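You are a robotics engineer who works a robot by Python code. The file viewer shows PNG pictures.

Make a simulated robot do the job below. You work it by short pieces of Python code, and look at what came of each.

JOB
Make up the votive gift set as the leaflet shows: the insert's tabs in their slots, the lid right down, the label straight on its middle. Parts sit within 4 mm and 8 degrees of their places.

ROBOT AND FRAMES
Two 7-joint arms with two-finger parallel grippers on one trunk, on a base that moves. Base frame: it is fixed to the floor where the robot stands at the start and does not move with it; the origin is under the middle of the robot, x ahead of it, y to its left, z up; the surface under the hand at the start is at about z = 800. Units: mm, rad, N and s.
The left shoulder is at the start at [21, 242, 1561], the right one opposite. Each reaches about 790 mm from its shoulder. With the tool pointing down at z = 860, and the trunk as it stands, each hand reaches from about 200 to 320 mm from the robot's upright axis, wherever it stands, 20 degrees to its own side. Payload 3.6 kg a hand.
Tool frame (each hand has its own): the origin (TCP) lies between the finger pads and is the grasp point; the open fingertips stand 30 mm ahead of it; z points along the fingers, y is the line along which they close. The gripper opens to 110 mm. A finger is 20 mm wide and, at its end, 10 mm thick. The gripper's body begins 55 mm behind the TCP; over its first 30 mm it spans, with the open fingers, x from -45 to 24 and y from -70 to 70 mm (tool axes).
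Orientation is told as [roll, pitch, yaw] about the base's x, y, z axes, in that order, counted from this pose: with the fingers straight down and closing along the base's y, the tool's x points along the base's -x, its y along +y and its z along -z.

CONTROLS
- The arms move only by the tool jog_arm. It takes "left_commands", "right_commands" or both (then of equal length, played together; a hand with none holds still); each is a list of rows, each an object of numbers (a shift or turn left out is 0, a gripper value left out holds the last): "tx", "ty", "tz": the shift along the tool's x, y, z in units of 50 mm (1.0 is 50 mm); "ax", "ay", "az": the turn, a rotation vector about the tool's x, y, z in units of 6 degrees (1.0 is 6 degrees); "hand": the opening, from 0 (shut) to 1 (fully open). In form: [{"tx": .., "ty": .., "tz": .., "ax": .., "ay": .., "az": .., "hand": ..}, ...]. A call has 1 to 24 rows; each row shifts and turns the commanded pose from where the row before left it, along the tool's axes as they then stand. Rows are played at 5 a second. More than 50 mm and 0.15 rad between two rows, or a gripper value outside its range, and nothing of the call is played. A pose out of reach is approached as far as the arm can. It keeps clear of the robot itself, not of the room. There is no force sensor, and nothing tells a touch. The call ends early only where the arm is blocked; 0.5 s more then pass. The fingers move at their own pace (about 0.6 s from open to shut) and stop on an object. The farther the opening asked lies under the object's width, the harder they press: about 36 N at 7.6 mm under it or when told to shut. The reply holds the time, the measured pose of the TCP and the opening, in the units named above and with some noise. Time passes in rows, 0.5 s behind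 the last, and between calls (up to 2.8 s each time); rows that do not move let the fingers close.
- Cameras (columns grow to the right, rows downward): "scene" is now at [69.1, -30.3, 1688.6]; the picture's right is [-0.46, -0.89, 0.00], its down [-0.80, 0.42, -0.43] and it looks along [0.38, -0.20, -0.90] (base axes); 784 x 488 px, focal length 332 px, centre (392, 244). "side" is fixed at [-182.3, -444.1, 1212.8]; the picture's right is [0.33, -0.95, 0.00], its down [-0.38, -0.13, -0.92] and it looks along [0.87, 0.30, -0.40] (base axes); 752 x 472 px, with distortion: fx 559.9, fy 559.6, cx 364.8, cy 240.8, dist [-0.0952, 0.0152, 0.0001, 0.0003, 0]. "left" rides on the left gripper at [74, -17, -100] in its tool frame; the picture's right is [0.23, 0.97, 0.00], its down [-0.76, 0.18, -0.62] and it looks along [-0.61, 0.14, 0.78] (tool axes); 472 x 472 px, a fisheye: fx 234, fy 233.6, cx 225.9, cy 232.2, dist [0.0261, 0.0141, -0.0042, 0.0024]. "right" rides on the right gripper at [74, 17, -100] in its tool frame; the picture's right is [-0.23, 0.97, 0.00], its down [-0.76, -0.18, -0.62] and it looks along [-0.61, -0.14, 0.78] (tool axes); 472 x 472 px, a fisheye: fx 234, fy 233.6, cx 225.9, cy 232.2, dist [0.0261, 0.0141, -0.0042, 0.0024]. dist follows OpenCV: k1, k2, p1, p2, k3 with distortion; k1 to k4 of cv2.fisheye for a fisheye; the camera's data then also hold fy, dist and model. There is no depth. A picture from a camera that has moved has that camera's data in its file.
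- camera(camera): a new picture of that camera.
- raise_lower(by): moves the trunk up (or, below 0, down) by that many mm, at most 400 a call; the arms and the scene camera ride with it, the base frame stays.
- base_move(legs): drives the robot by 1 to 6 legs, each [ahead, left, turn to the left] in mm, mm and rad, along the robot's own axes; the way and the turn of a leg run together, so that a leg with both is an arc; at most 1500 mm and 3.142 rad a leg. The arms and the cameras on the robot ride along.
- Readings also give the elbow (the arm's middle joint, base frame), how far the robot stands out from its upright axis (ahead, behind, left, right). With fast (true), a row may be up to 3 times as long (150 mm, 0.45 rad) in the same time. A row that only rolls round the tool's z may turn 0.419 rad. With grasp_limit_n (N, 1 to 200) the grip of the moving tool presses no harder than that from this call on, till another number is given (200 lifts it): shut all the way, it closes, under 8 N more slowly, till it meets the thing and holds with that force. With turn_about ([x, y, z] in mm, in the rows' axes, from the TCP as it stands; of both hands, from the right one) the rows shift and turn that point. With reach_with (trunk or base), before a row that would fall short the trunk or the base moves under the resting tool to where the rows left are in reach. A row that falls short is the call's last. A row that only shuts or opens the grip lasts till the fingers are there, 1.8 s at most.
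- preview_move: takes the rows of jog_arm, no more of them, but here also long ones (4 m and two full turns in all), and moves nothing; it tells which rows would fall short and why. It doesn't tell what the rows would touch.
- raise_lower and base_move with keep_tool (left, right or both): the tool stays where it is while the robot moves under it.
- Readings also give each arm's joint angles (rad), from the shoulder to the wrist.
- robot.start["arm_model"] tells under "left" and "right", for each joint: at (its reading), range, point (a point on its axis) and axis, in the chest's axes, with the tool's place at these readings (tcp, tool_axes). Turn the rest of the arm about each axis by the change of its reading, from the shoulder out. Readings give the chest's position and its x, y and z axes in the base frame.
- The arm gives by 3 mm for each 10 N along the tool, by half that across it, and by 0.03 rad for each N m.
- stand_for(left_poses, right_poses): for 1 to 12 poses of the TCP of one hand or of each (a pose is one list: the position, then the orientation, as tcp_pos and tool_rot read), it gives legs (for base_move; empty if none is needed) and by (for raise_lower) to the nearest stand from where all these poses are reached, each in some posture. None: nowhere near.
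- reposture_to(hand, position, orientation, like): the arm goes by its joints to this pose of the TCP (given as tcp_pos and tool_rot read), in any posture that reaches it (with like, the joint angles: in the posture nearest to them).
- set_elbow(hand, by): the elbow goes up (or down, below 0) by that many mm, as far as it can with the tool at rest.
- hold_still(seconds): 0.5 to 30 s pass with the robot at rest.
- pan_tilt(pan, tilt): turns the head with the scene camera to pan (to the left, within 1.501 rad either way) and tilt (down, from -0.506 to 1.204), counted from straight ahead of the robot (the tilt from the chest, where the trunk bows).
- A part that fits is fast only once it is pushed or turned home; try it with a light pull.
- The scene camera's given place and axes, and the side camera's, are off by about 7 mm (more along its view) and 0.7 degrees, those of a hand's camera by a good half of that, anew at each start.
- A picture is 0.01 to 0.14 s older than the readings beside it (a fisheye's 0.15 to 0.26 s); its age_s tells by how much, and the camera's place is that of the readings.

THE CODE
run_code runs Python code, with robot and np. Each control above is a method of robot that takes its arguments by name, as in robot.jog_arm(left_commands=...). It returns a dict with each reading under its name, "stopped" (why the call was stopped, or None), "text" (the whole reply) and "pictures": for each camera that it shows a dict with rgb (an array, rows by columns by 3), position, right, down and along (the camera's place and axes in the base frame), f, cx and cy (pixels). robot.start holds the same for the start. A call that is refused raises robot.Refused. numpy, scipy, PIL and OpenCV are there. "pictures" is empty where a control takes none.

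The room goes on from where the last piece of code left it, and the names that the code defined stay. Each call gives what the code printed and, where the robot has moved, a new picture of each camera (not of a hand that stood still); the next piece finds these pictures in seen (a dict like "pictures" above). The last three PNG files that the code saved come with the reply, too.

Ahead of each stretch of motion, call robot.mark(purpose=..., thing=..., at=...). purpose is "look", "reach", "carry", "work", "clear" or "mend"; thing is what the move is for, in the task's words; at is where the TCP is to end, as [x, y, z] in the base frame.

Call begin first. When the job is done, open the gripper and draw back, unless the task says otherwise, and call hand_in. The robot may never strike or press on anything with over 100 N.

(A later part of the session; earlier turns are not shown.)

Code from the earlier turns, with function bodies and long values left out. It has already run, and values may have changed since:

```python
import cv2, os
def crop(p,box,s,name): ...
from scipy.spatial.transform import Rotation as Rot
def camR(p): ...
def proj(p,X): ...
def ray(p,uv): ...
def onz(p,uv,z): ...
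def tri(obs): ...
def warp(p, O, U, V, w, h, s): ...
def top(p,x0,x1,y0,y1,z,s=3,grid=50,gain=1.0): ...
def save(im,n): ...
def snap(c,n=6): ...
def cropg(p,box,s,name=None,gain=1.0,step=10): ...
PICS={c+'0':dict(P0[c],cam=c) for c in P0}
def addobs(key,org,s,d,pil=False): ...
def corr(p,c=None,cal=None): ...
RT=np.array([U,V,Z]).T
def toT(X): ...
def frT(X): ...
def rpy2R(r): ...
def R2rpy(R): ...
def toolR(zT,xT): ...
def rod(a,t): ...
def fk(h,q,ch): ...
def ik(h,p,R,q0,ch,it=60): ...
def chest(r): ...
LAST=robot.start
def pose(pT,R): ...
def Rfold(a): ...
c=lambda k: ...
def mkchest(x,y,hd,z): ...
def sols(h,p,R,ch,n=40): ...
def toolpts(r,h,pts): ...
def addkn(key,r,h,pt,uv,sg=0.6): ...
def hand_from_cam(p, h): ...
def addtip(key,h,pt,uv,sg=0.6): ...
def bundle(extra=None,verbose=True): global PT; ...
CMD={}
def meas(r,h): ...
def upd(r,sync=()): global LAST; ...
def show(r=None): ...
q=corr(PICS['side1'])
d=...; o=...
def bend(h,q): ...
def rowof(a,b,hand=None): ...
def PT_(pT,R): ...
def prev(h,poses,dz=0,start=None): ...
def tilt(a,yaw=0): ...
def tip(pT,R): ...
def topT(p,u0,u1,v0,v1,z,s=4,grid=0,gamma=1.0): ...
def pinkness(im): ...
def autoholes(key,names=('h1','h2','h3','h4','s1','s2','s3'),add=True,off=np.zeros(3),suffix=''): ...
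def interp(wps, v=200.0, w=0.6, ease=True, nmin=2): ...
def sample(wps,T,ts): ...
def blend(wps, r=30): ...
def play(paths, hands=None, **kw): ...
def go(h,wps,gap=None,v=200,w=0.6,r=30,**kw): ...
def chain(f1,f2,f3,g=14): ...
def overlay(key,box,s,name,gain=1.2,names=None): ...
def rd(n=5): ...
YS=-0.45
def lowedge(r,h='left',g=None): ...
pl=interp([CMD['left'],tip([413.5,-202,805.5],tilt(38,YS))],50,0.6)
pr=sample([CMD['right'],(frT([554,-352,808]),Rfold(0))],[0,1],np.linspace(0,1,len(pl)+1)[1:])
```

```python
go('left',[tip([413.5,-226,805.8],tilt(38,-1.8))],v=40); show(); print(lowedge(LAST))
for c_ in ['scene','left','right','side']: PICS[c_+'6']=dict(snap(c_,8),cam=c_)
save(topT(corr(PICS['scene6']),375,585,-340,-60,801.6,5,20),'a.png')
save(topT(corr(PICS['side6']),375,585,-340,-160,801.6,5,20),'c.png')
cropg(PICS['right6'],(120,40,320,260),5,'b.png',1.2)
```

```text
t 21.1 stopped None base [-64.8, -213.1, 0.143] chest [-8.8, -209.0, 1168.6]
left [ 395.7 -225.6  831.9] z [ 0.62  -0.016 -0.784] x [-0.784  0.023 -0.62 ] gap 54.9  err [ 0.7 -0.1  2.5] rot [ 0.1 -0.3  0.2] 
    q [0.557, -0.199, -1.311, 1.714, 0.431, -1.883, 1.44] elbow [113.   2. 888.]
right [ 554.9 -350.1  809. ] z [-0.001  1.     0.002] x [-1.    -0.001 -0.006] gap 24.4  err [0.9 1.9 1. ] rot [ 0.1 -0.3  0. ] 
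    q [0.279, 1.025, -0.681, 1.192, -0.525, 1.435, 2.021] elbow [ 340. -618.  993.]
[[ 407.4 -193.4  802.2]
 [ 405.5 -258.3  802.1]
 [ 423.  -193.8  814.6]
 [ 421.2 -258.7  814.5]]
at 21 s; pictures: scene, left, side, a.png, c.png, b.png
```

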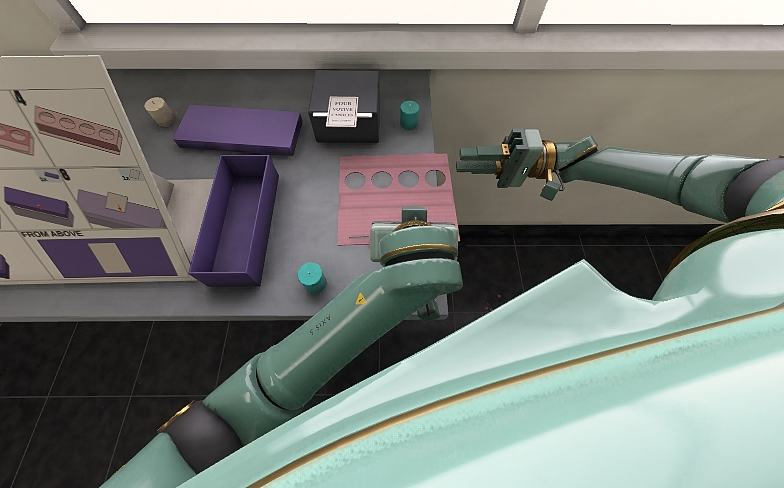

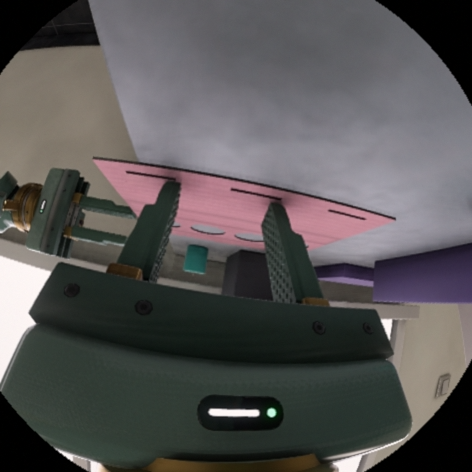

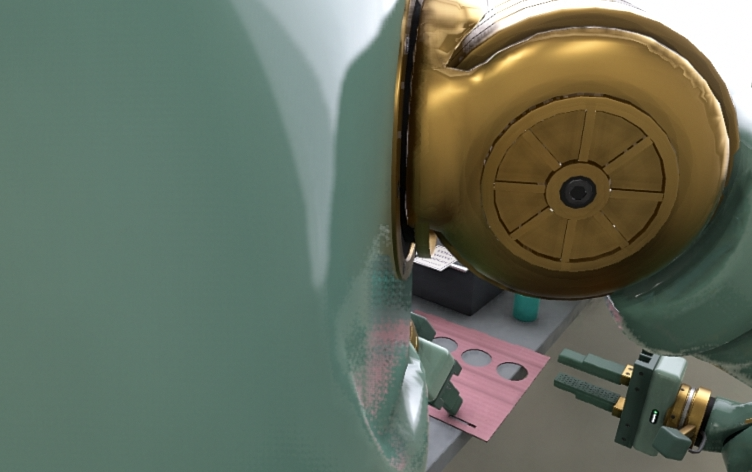

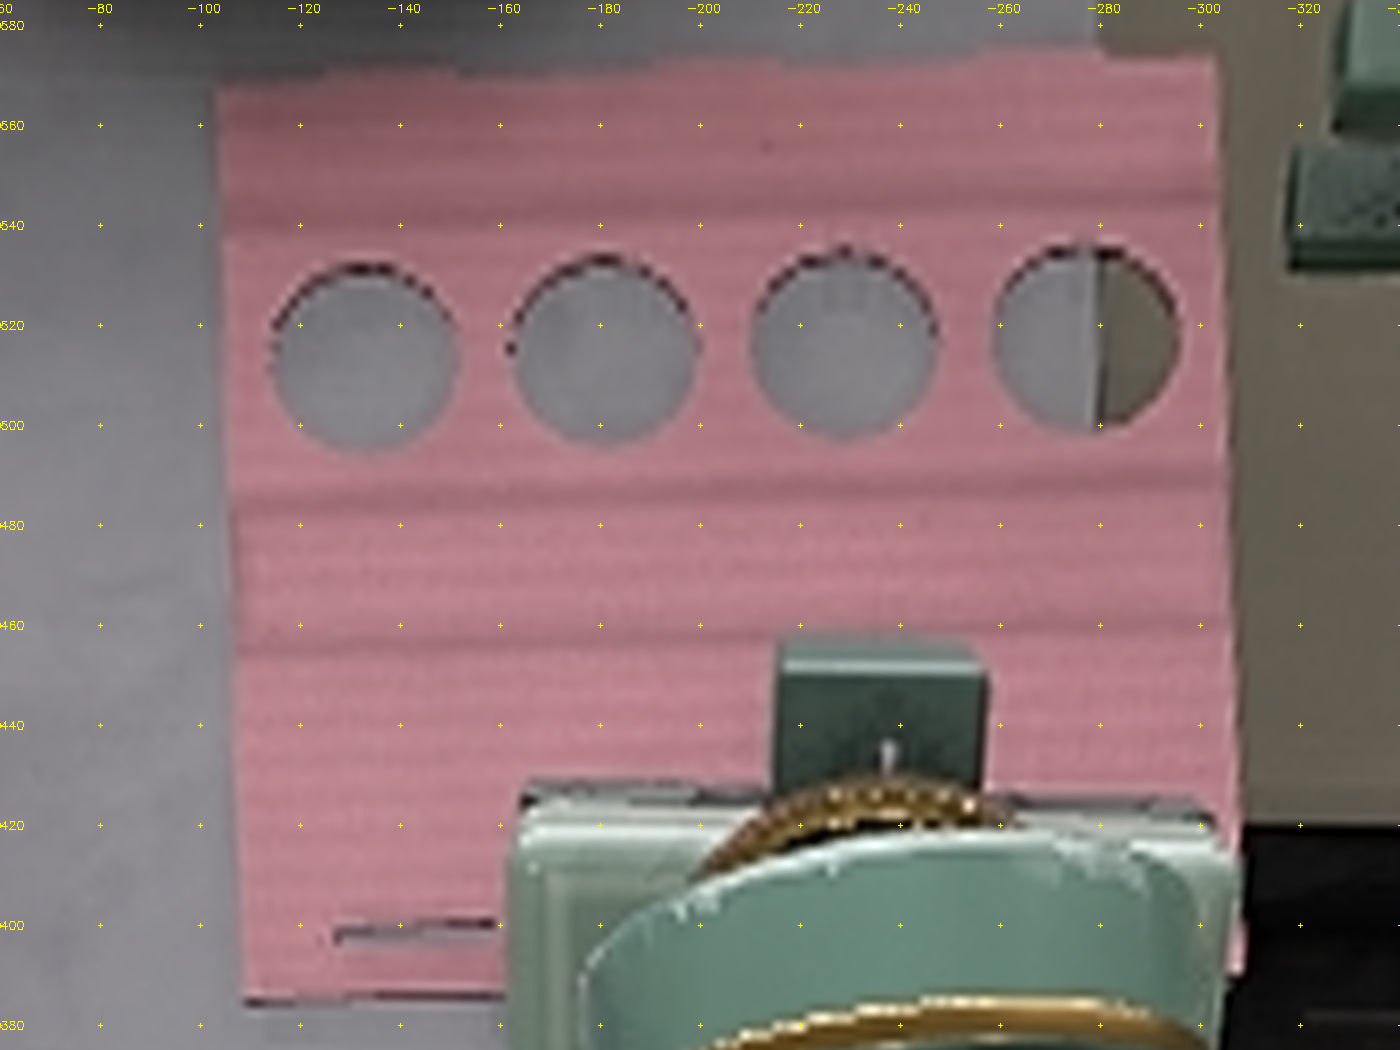

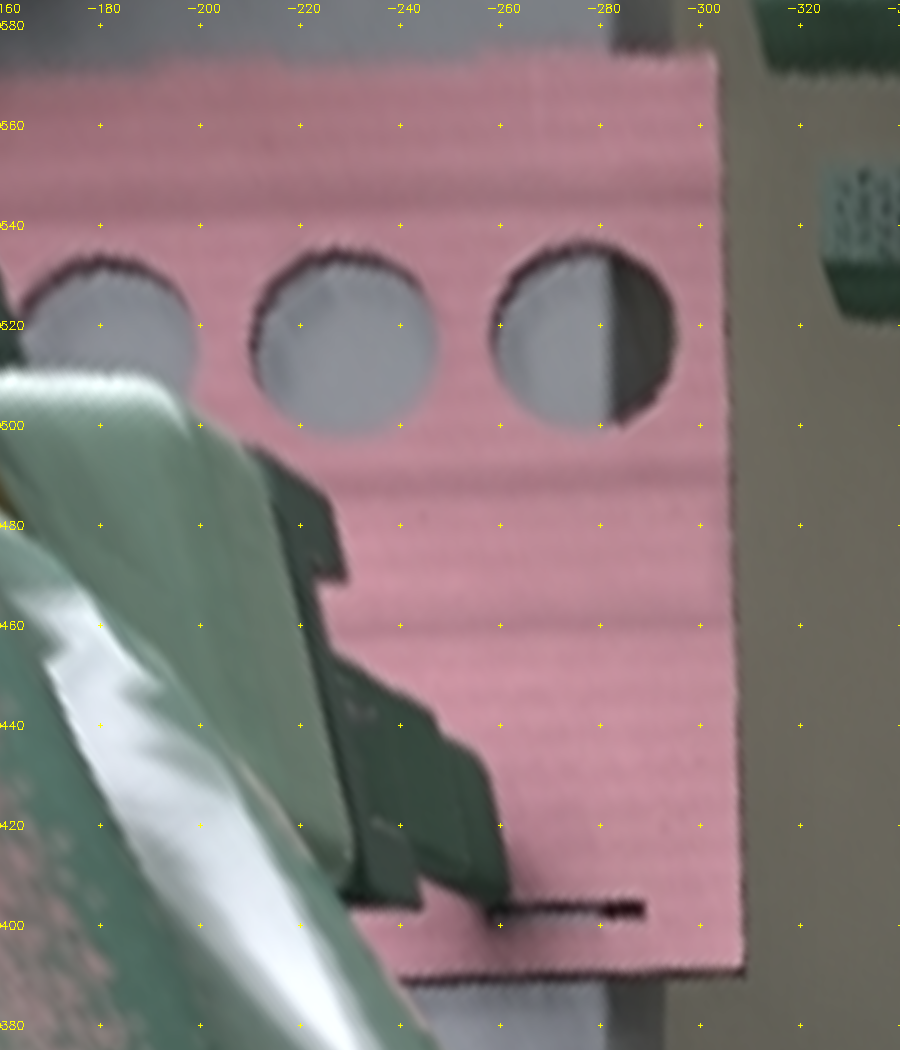

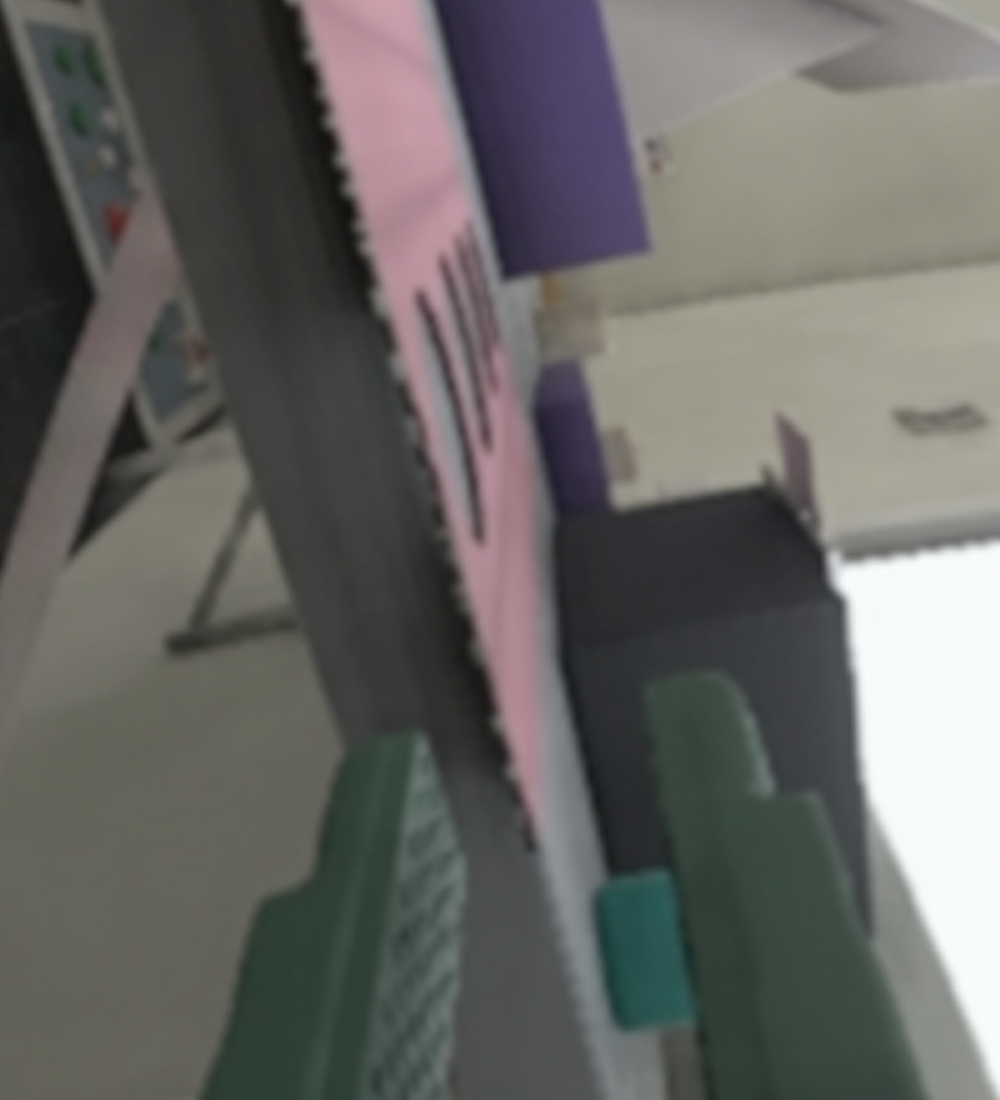

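```python
print(LAST['pictures'].keys())
for h in ['left']:
    p=LAST['pictures'][h]; P,Rt=meas(LAST,h); print(Rt.T@(p['position']-P),camR(p)@Rt)
def setsheet(u,v,yaw):
    global SO,SR,SY
    SY=yaw; SR=Rot.from_euler('z',np.radians(yaw)).as_matrix()@RT; SO=frT([u,v,0])
def frS(X): return SO+np.asarray(X,float)@SR.T
def toS(X): return (np.asarray(X,float)-SO)@SR
setsheet(460.2,-306.3,1.75)
q=corr(PICS['right6'])
print('corner pred',(proj(q,frS([113.3,0,800.8]))-[120,40])*5,'seen (533,848)')
d=ray(q,(120+533/5,40+848/5)); o=toS(q['position']); ds=d@SR; print('corner on edge plane',o+ds*(0-o[1])/ds[1])
print(toT(hand_from_cam(PICS['right6'],'right')[0]))
# left cam view of near corners
ql=corr(PICS['left6']); print(proj(ql,frS([[-69.4,0,801.6],[-69.4,200,801.6]])))
cropg(PICS['left6'],(80,140,410,260),4,'a.png')
```

```text
dict_keys([])
Traceback (most recent call last):
  File "code23", line 4, in <module>
    p=LAST['pictures'][h]; P,Rt=meas(LAST,h); print(Rt.T@(p['position']-P),camR(p)@Rt)
      ~~~~~~~~~~~~~~~~^^^
KeyError: 'left'
at 21 s; pictures: none, as the robot has not moved
```

```python
def setsheet(u,v,yaw):
    global SO,SR,SY
    SY=yaw; SR=Rot.from_euler('z',np.radians(yaw)).as_matrix()@RT; SO=frT([u,v,0])
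def frS(X): return SO+np.asarray(X,float)@SR.T
def toS(X): return (np.asarray(X,float)-SO)@SR
setsheet(460.2,-306.3,1.75)
q=corr(PICS['right6'])
print('corner pred',(proj(q,frS([113.3,0,800.8]))-[120,40])*5,'seen (533,848)')
d=ray(q,(120+533/5,40+848/5)); o=toS(q['position']); ds=d@SR; print('corner on edge plane',o+ds*(0-o[1])/ds[1])
print(toT(hand_from_cam(PICS['right6'],'right')[0]),toT(hand_from_cam(PICS['left6'],'left')[0]))
ql=corr(PICS['left6']); print((proj(ql,frS([[-69.4,0,801.6],[-69.4,200,801.6]]))-[80,140])*4)
cropg(PICS['left6'],(80,140,410,260),4,'a.png')
```

```text
corner pred [540.215 843.005] seen (533,848)
corner on edge plane [113.911   0.    799.616]
[ 552.427 -352.75   806.712] [ 394.781 -225.574  830.445]
[[  49.378   77.346]
 [1271.828  323.005]]
at 21 s; pictures: a.png
```

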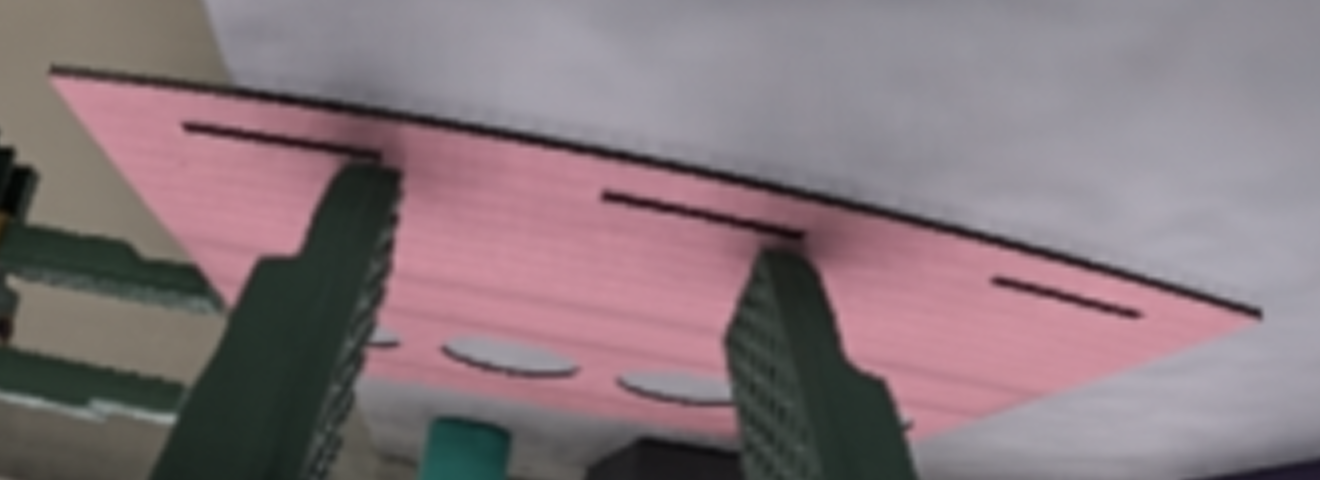

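```python
for k in PICS:
    if PICS[k]['cam'] in ('left','right'):
        p,R=hand_from_cam(PICS[k],PICS[k]['cam']); print(k,toT(p).round(1),toT(R[:,2]).round(3),toT(R[:,0]).round(3))
for i in range(4):
    r=robot.camera(camera='right'); print(toT(hand_from_cam(r['pictures']['right'],'right')[0]).round(2), r['pictures']['right']['position'])
print(r['text'])
print(seen['left']['position'],toT(hand_from_cam(seen['left'],'left')[0]))
```

```text
left0 [ 387.4  137.1 1140.5] [-0.     0.001 -1.   ] [-0.946 -0.326  0.   ]
right0 [ 450.  -249.4 1097.1] [-0.001 -0.001 -1.   ] [-0.946 -0.324  0.001]
left1 [ 369.9  -36.7 1140.9] [-0.002 -0.001 -1.   ] [-0.889 -0.459  0.002]
right1 [ 485.5 -412.5 1097.7] [-0.002 -0.002 -1.   ] [-0.89  -0.456  0.003]
right2 [ 556.2 -384.3 1195.4] [-0.     1.     0.001] [-1.    -0.     0.005]
left2 [ 395.4 -142.2 1272.5] [ 0.617  0.004 -0.787] [-0.787  0.    -0.617]
left3 [ 396.4 -141.7  918.1] [ 0.615  0.004 -0.789] [-0.789 -0.001 -0.615]
right3 [ 554.8 -385.3  840.8] [-0.001  1.    -0.002] [-1.    -0.001  0.005]
left4 [ 395.  -142.5  837. ] [ 0.623 -0.008 -0.782] [-0.782  0.007 -0.623]
left5 [ 395.1 -202.2  831.2] [ 0.627 -0.007 -0.779] [-0.779  0.007 -0.627]
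right5 [ 552.2 -352.5  806.5] [-0.002  1.     0.   ] [-1.    -0.002 -0.002]
left6 [ 394.8 -225.6  830.4] [ 0.623 -0.017 -0.782] [-0.782  0.023 -0.623]
right6 [ 552.4 -352.7  806.7] [-0.002  1.    -0.   ] [-1.    -0.002 -0.003]
[ 552.43 -352.75  806.71] [ 305.5 -584.1  823.9]
[ 552.43 -352.75  806.71] [ 305.5 -584.1  823.9]
[ 552.43 -352.75  806.71] [ 305.5 -584.1  823.9]
[ 552.43 -352.75  806.71] [ 305.5 -584.1  823.9]
taken
[ 181.6 -316.3  863. ] [ 394.781 -225.574  830.445]
at 21 s; pictures: none, as the robot has not moved
```

```python
def tipcorners(P,R,g): return P+np.array([[sx*10,sy*(g/2+o),30] for sx in(1,-1) for sy in(1,-1) for o in (0,10)])@R.T
ims=[]
for ks,kr,rdg in [('side3','right3',(556.4,-385,840.5)),('side6','right6',(554.9,-350.1,809))]:
    row=[]
    for kk in [ks,ks.replace('side','scene')]:
        q=corr(PICS[kk]); P,R=hand_from_cam(PICS[kr],'right')
        a=proj(q,tipcorners(P,R,24.4)); b=proj(q,tipcorners(frT(rdg),R,24.4))
        o=(a.mean(0)-[20,25]).round().astype(int); im=cropg(PICS[kk],(o[0],o[1],o[0]+50,o[1]+50),12,gain=1.5)
        for x in a: cv2.circle(im,tuple(((x-o)*12).astype(int).tolist()),3,(255,255,0),-1)
        for x in b: cv2.circle(im,tuple(((x-o)*12).astype(int).tolist()),3,(255,0,0),-1)
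        row.append(im)
    ims.append(np.hstack(row))
save(np.vstack(ims),'a.png')
overlay('right6',(150,20,350,220),6,'b.png',names=['bFR','b0FR','leafTR','d0NR','lNL','lNR','tF','LNR','LNL','cA','cB'])
```

```text
at 21 s; pictures: a.png, b.png
```

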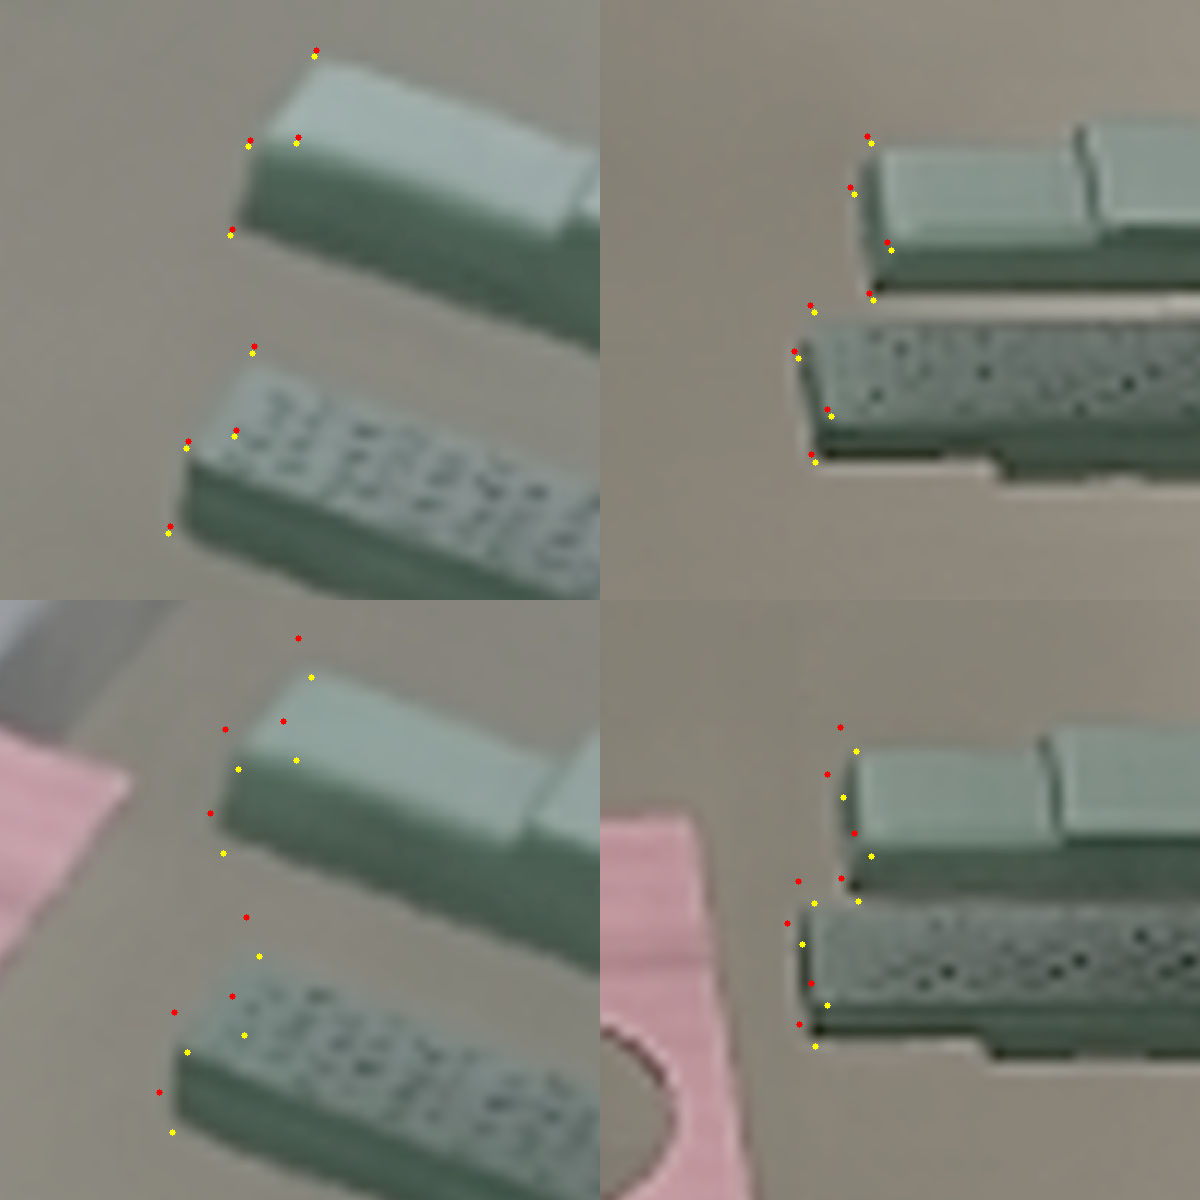

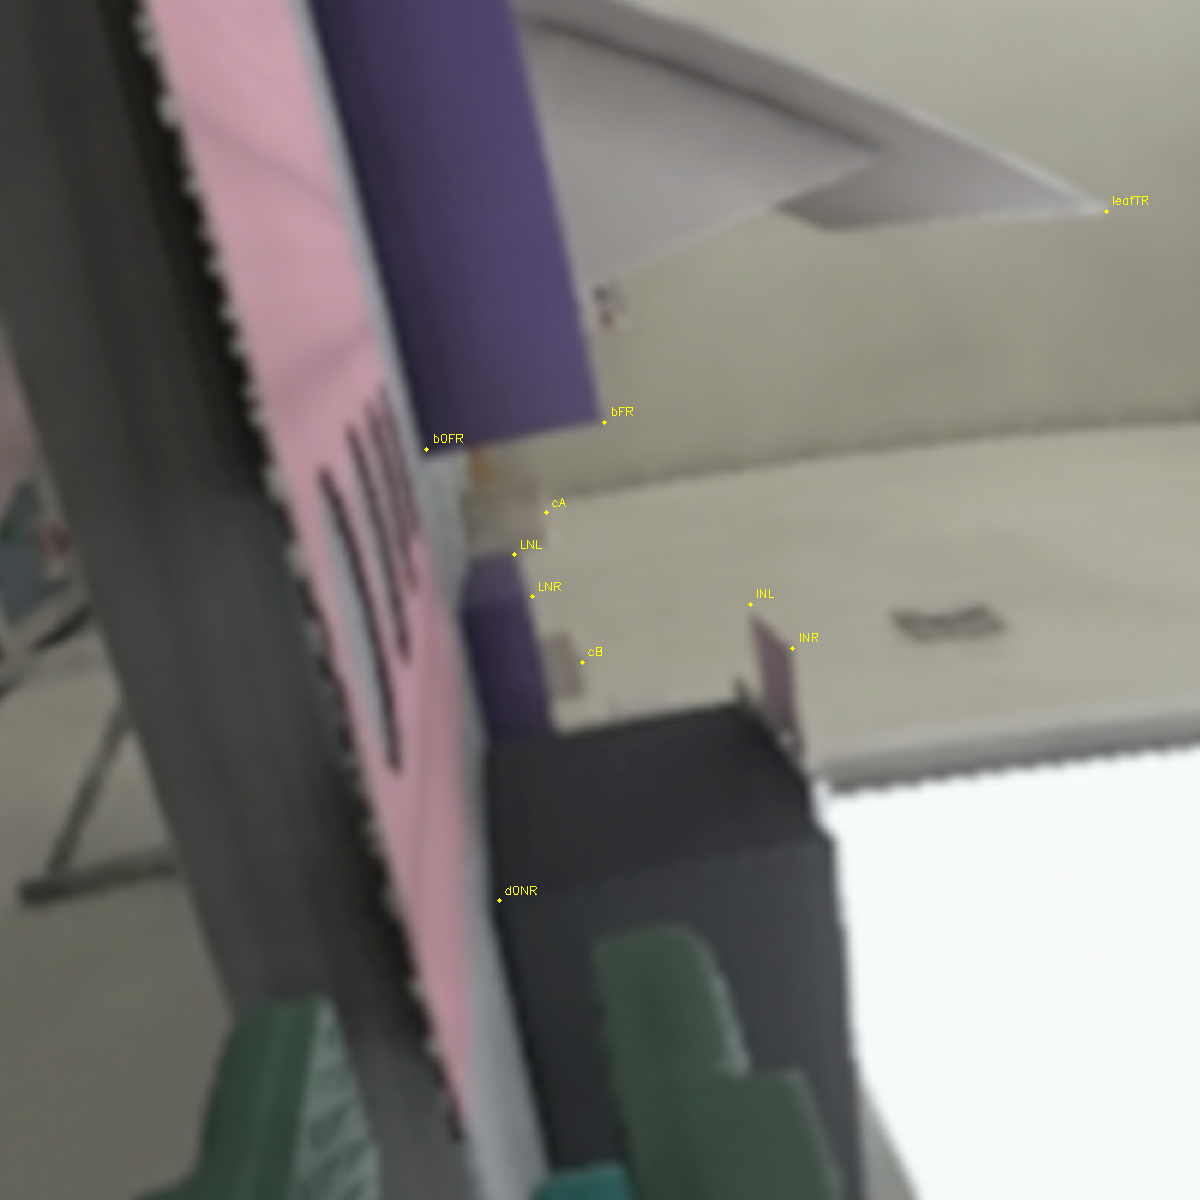

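```python
def true(h): return hand_from_cam(robot.camera(camera=h)['pictures'][h],h)
def sync(h): CMD[h]=true(h)
def err(h,fr=None):
    P,R=true(h); M=RT if fr is None else fr
    e=(P-CMD[h][0])@M; w=np.degrees(Rot.from_matrix(R@CMD[h][1].T).as_rotvec())@M
    print(h,'true T',toT(P).round(1),'err',e.round(1),'rot',w.round(2)); return P,R
def RfoldS(a): return Rot.from_euler('z',np.radians(SY)).as_matrix()@Rfold(a)
sync('right')
G=(frS([99,-12,800.8]),RfoldS(0))
robot.mark(purpose='reach',thing="the insert's tab wall",at=G[0].round().tolist())
go('right',[(frS([99,-33,801.5]),RfoldS(0)),G],gap=16,v=50,r=6); show(); P,R=err('right'); print(toS(P))
for c_ in ['scene','right','side']: PICS[c_+'7']=dict(snap(c_,6),cam=c_)
cropg(PICS['right7'],(170,120,300,260),8,'b.png',1.2)
save(topT(corr(PICS['side7']),500,600,-360,-240,801.6,8,10),'c.png')
```

```text
t 22.5 stopped None base [-64.8, -213.0, 0.143] chest [-8.9, -209.0, 1168.6]
left [ 395.2 -227.1  831.5] z [ 0.622 -0.018 -0.783] x [-0.783  0.025 -0.622] gap 54.9  err [ 0.1 -1.7  2.1] rot [ 0.1 -0.4  0.1] 
    q [0.557, -0.201, -1.311, 1.71, 0.433, -1.883, 1.438] elbow [116.  -1. 890.]
right [ 563.7 -313.8  802.2] z [-0.024  1.     0.002] x [-1.    -0.024  0.001] gap 15.5  err [4.1 1.5 1.4] rot [ 0.1  0.1 -0.4] 
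    q [0.377, 0.949, -0.726, 1.155, -0.576, 1.396, 2.084] elbow [ 357. -594.  979.]
right true T [ 561.3 -315.4  801.6] err [ 1.8 -0.1  0.8] rot [-0.05  0.47 -0.34]
[100.785 -12.139 801.576]
at 22 s; pictures: scene, right, side, b.png, c.png
```

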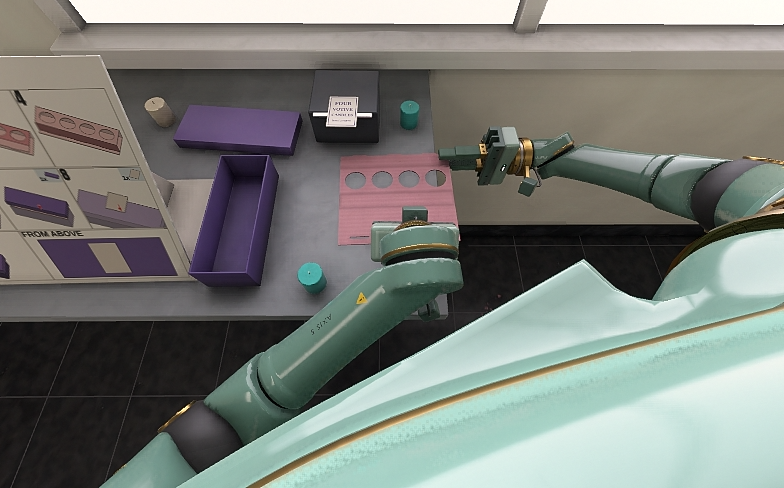

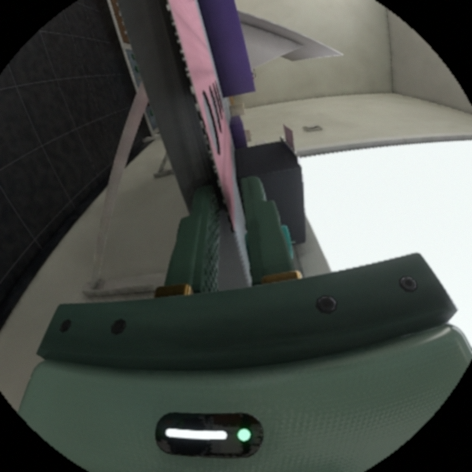

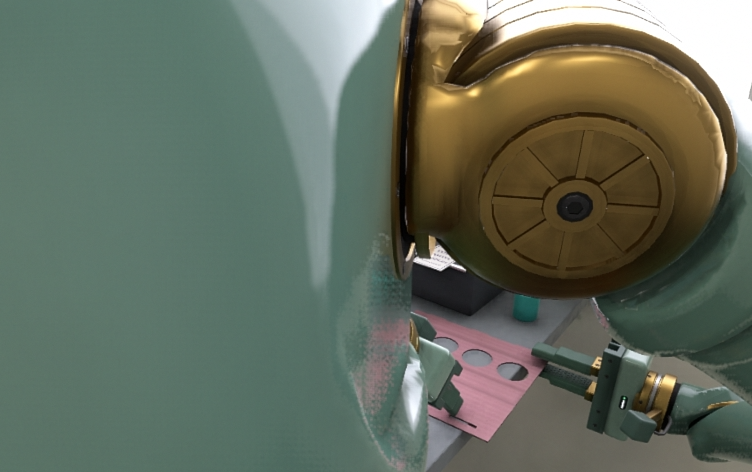

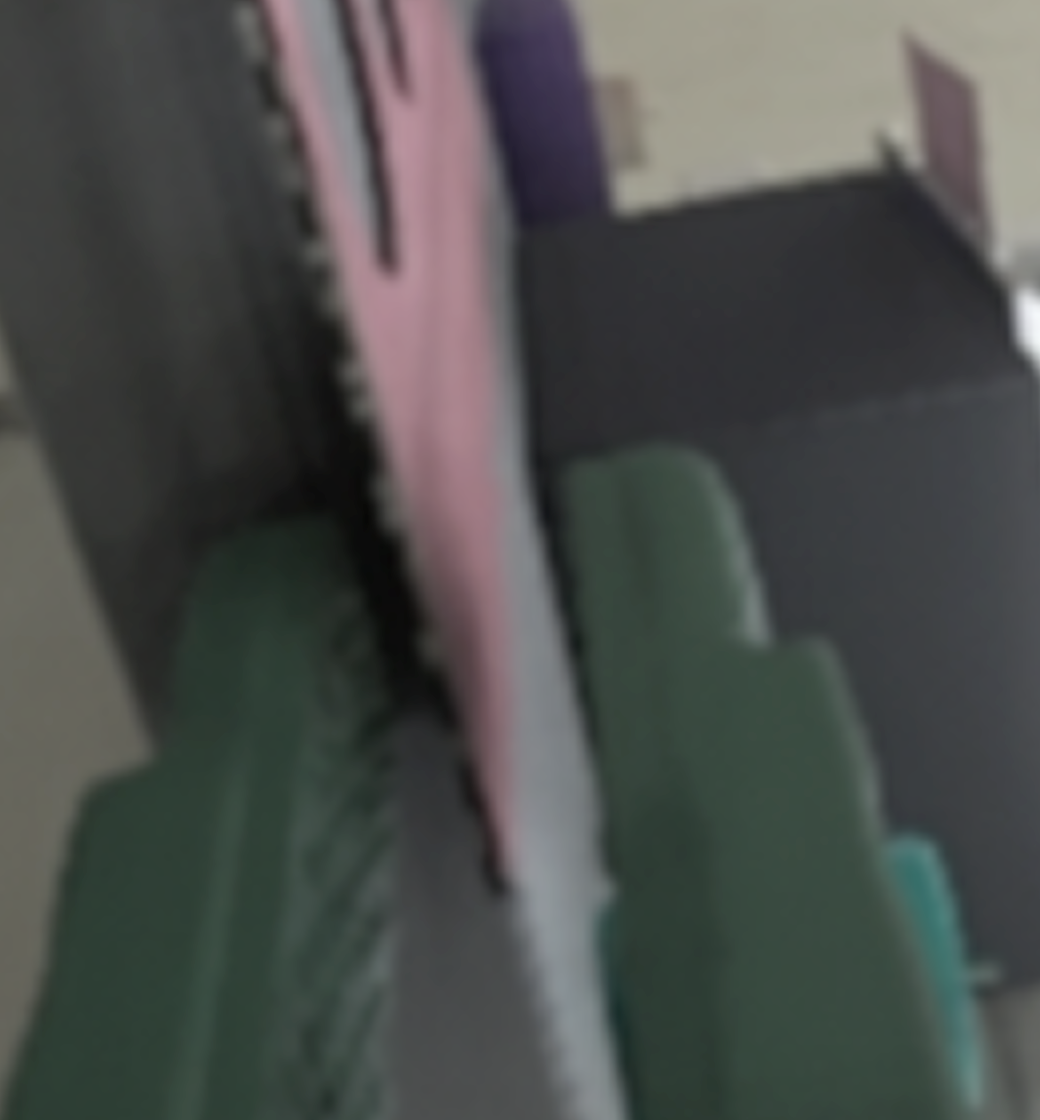

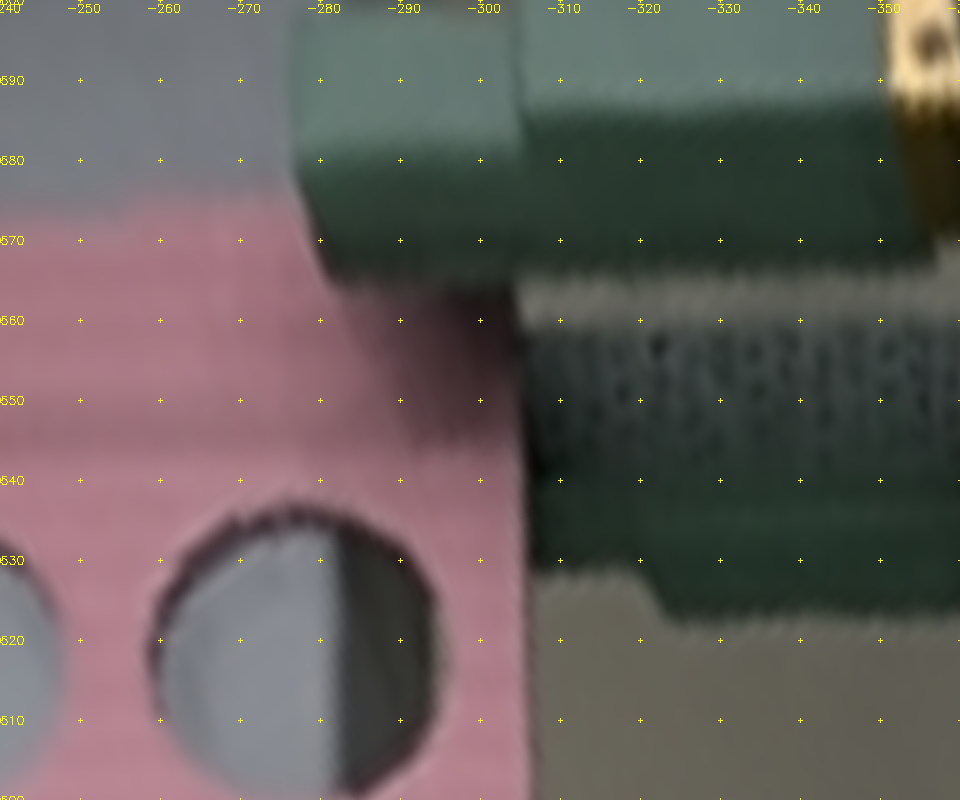

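```python
def onplane(q,uv,axis,val):
    d=ray(q,uv)@SR; o=toS(q['position']); return o+d*(val-o[axis])/d[axis]
print('corner',onplane(corr(PICS['right7']),(170+500/8,120+890/8),1,0))
t=(CMD['right'][0]+frT([-0.9,0,-0.7]),CMD['right'][1])
play({'right':[t,t,t]},{'right':0}); show(); P,R=err('right'); print(toS(P))
for c_ in ['scene','right','side']: PICS[c_+'8']=dict(snap(c_,6),cam=c_)
cropg(PICS['right8'],(170,120,300,260),8,'b.png',1.2)
save(topT(corr(PICS['side8']),500,600,-360,-240,801.6,8,10),'c.png')
```

```text
corner [113.251   0.    799.721]
t 23.1 stopped None base [-64.8, -213.0, 0.145] chest [-8.7, -209.1, 1168.6]
left [ 395.1 -227.2  831.5] z [ 0.62  -0.018 -0.784] x [-0.784  0.024 -0.62 ] gap 54.9  err [ 0.  -1.7  2.1] rot [ 0.  -0.3  0.1] 
    q [0.557, -0.201, -1.311, 1.71, 0.433, -1.885, 1.438] elbow [116.  -1. 890.]
right [ 562.2 -314.9  801. ] z [-0.024  1.     0.002] x [-1.    -0.024  0.001] gap 0.9  err [3.5 0.3 0.9] rot [ 0.1  0.1 -0.4] 
    q [0.375, 0.948, -0.726, 1.155, -0.574, 1.395, 2.08] elbow [ 354. -595.  979.]
right true T [ 560.1 -315.5  799.7] err [ 1.5 -0.2 -0.4] rot [-0.06  0.34 -0.35]
[ 99.612 -12.228 799.723]
at 23 s; pictures: scene, right, side, b.png, c.png
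```

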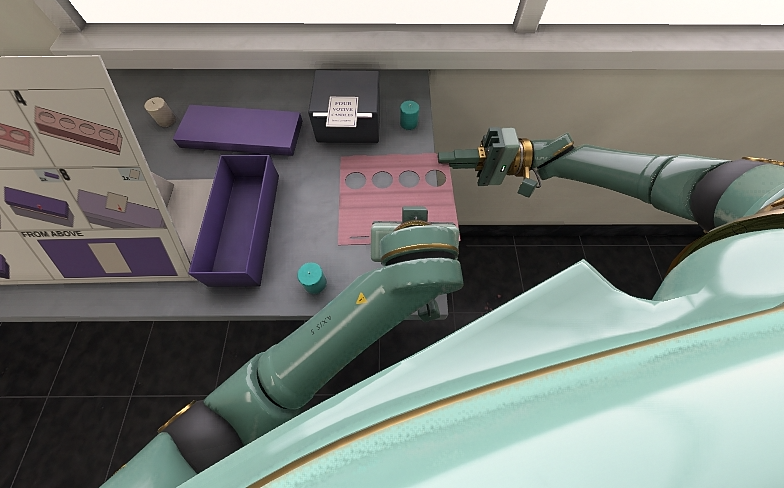

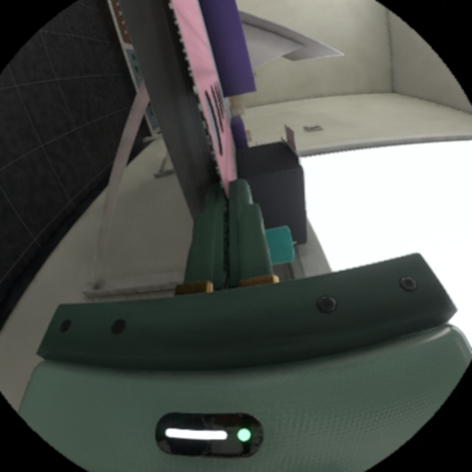

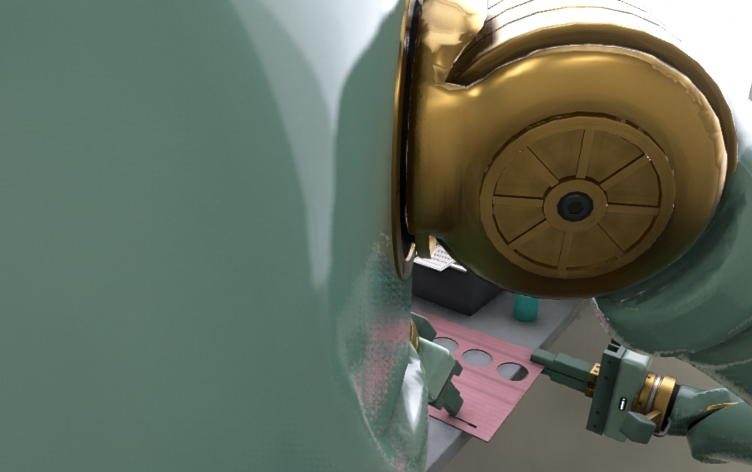

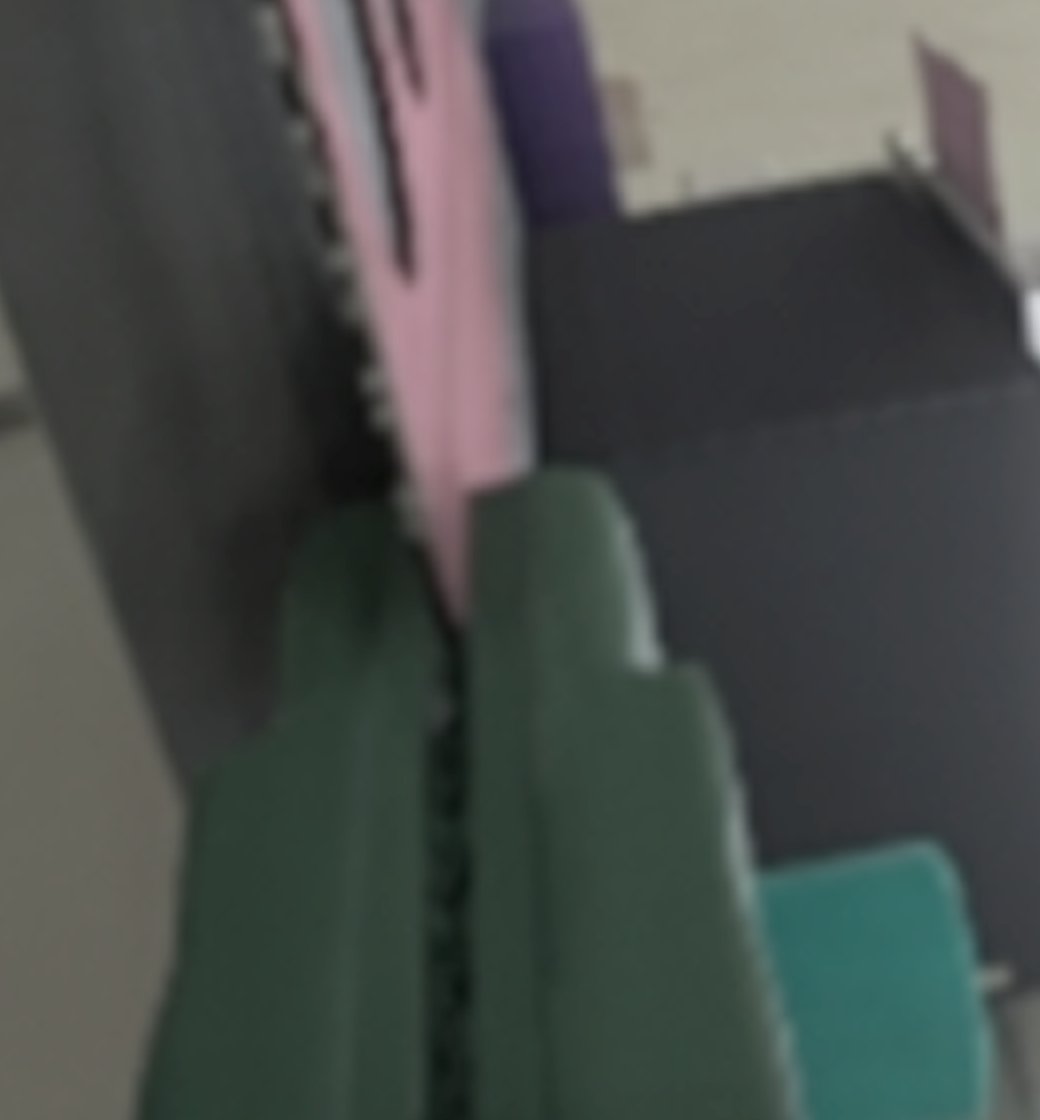

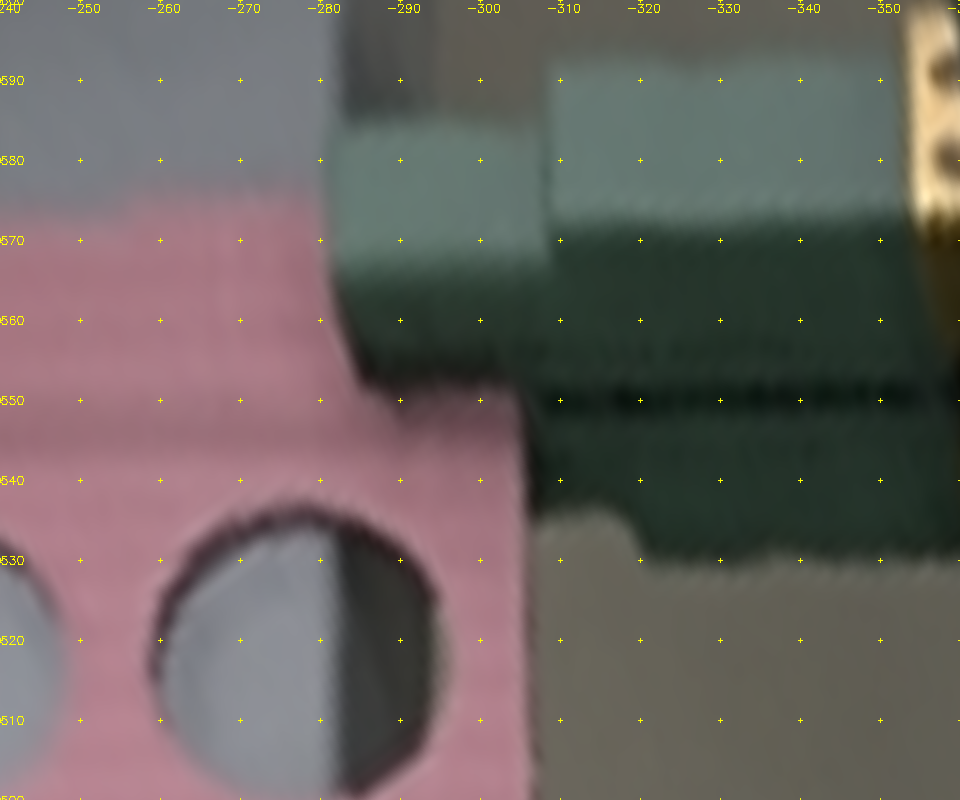

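```python
W1,DK,GG,ZH=28.5,56.5,15.0,801.6
def chainS(f1,f2,f3,g=None,off=-0.8):
    g=GG if g is None else g
    a1,a2,a3=np.radians([f1,f1+f2,f1+f2+f3])
    return np.array([W1*np.cos(a1)+DK*np.cos(a2)+g*np.cos(a3)-off*np.sin(a3),0,ZH+W1*np.sin(a1)+DK*np.sin(a2)+g*np.sin(a3)+off*np.cos(a3)]),a3
C0=(CMD['right'][0].copy(),CMD['right'][1].copy()); FO=np.zeros(3)
def fold(f):
    X,a=chainS(*f); X0,_=chainS(0,0,0)
    return C0[0]+(X-X0+FO)@SR.T, Rot.from_rotvec(-a*SR[:,1]).as_matrix()@C0[1]
def foldpath(keys,v=60,w=0.6):
    keys=np.array(keys,float); fs=np.vstack([np.linspace(keys[i],keys[i+1],8)[:-1] for i in range(len(keys)-1)]+[keys[-1:]])
    return interp([CMD['right']]+[fold(f) for f in fs[1:]],v,w)
ps=foldpath([(0,0,0),(6,16,4),(20,24,4),(50,24,4)])
print(len(ps),prev('right',ps+[fold((75,24,4)),fold((97,24,4))]))
robot.mark(purpose='work',thing='the insert (fold it up)',at=fold((97,24,4))[0].round().tolist())
play({'right':ps}); show(); P,R=err('right',SR); print(toS(P)); err('left',SR)
def model(f,vs=(0,200)):
    a1,a2,a3=np.radians([f[0],f[0]+f[1],sum(f)]); pts=[np.array([-69.4,ZH]),np.array([0,ZH])]
    for L,a in [(W1,a1),(DK,a2),(28.3,a3)]: pts.append(pts[-1]+L*np.array([np.cos(a),np.sin(a)]))
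    segs=[]
    for p in pts: segs.append((frS([p[0],0,p[1]]),frS([p[0],200,p[1]])))
    for v in vs:
        for p,q in zip(pts[:-1],pts[1:]): segs.append((frS([p[0],v,p[1]]),frS([q[0],v,q[1]])))
    return segs
def draw(p,cam,box,s,segs,name=None,gain=1.2,col=(255,255,0),n=14):
    q=corr(p,cam); im=cropg(p,box,s,gain=gain)
    for a,b in segs:
        uv=(proj(q,np.linspace(a,b,n))-box[:2])*s
        for x in uv:
            if np.abs(x).max()<5000: cv2.circle(im,(int(round(x[0])),int(round(x[1]))),1,col,-1)
    if name: save(im,name)
    return im
for c_ in ['left','right','side']: PICS[c_+'9']=dict(snap(c_,4),cam=c_)
draw(PICS['right9'],'right',(60,0,380,280),3.5,model((50,24,4)),'a.png')
draw(PICS['side9'],'side',(390,260,620,460),5,model((50,24,4)),'b.png')
```

```text
13 every row is in reach
t 26.1 stopped None base [-64.8, -213.0, 0.145] chest [-9.0, -209.1, 1168.6]
left [ 395.  -227.5  831.5] z [ 0.621 -0.02  -0.784] x [-0.783  0.025 -0.621] gap 55.0  err [-0.1 -2.1  2.1] rot [-0.1 -0.4 -0. ] 
    q [0.557, -0.201, -1.311, 1.71, 0.433, -1.881, 1.438] elbow [116.  -1. 890.]
right [ 497.  -316.4  893.6] z [-0.023  1.     0.004] x [-0.206 -0.001 -0.978] gap 0.9  err [0.6 0.7 2.1] rot [ 0.2 -0.1 -0.4] 
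    q [-0.175, 1.122, -0.192, 1.754, -0.51, 1.079, 0.951] elbow [ 296. -664. 1020.]
right true T [ 497.9 -317.4  892.1] err [ 1.5 -0.3  0.6] rot [ 0.15  0.06 -0.48]
[ 37.39  -12.248 892.149]
left true T [ 394.  -225.9  831.3] err [-1.1 -0.4  1.9] rot [ 0.15 -0.46  0.09]
at 26 s; pictures: scene, right, side, a.png, b.png
```

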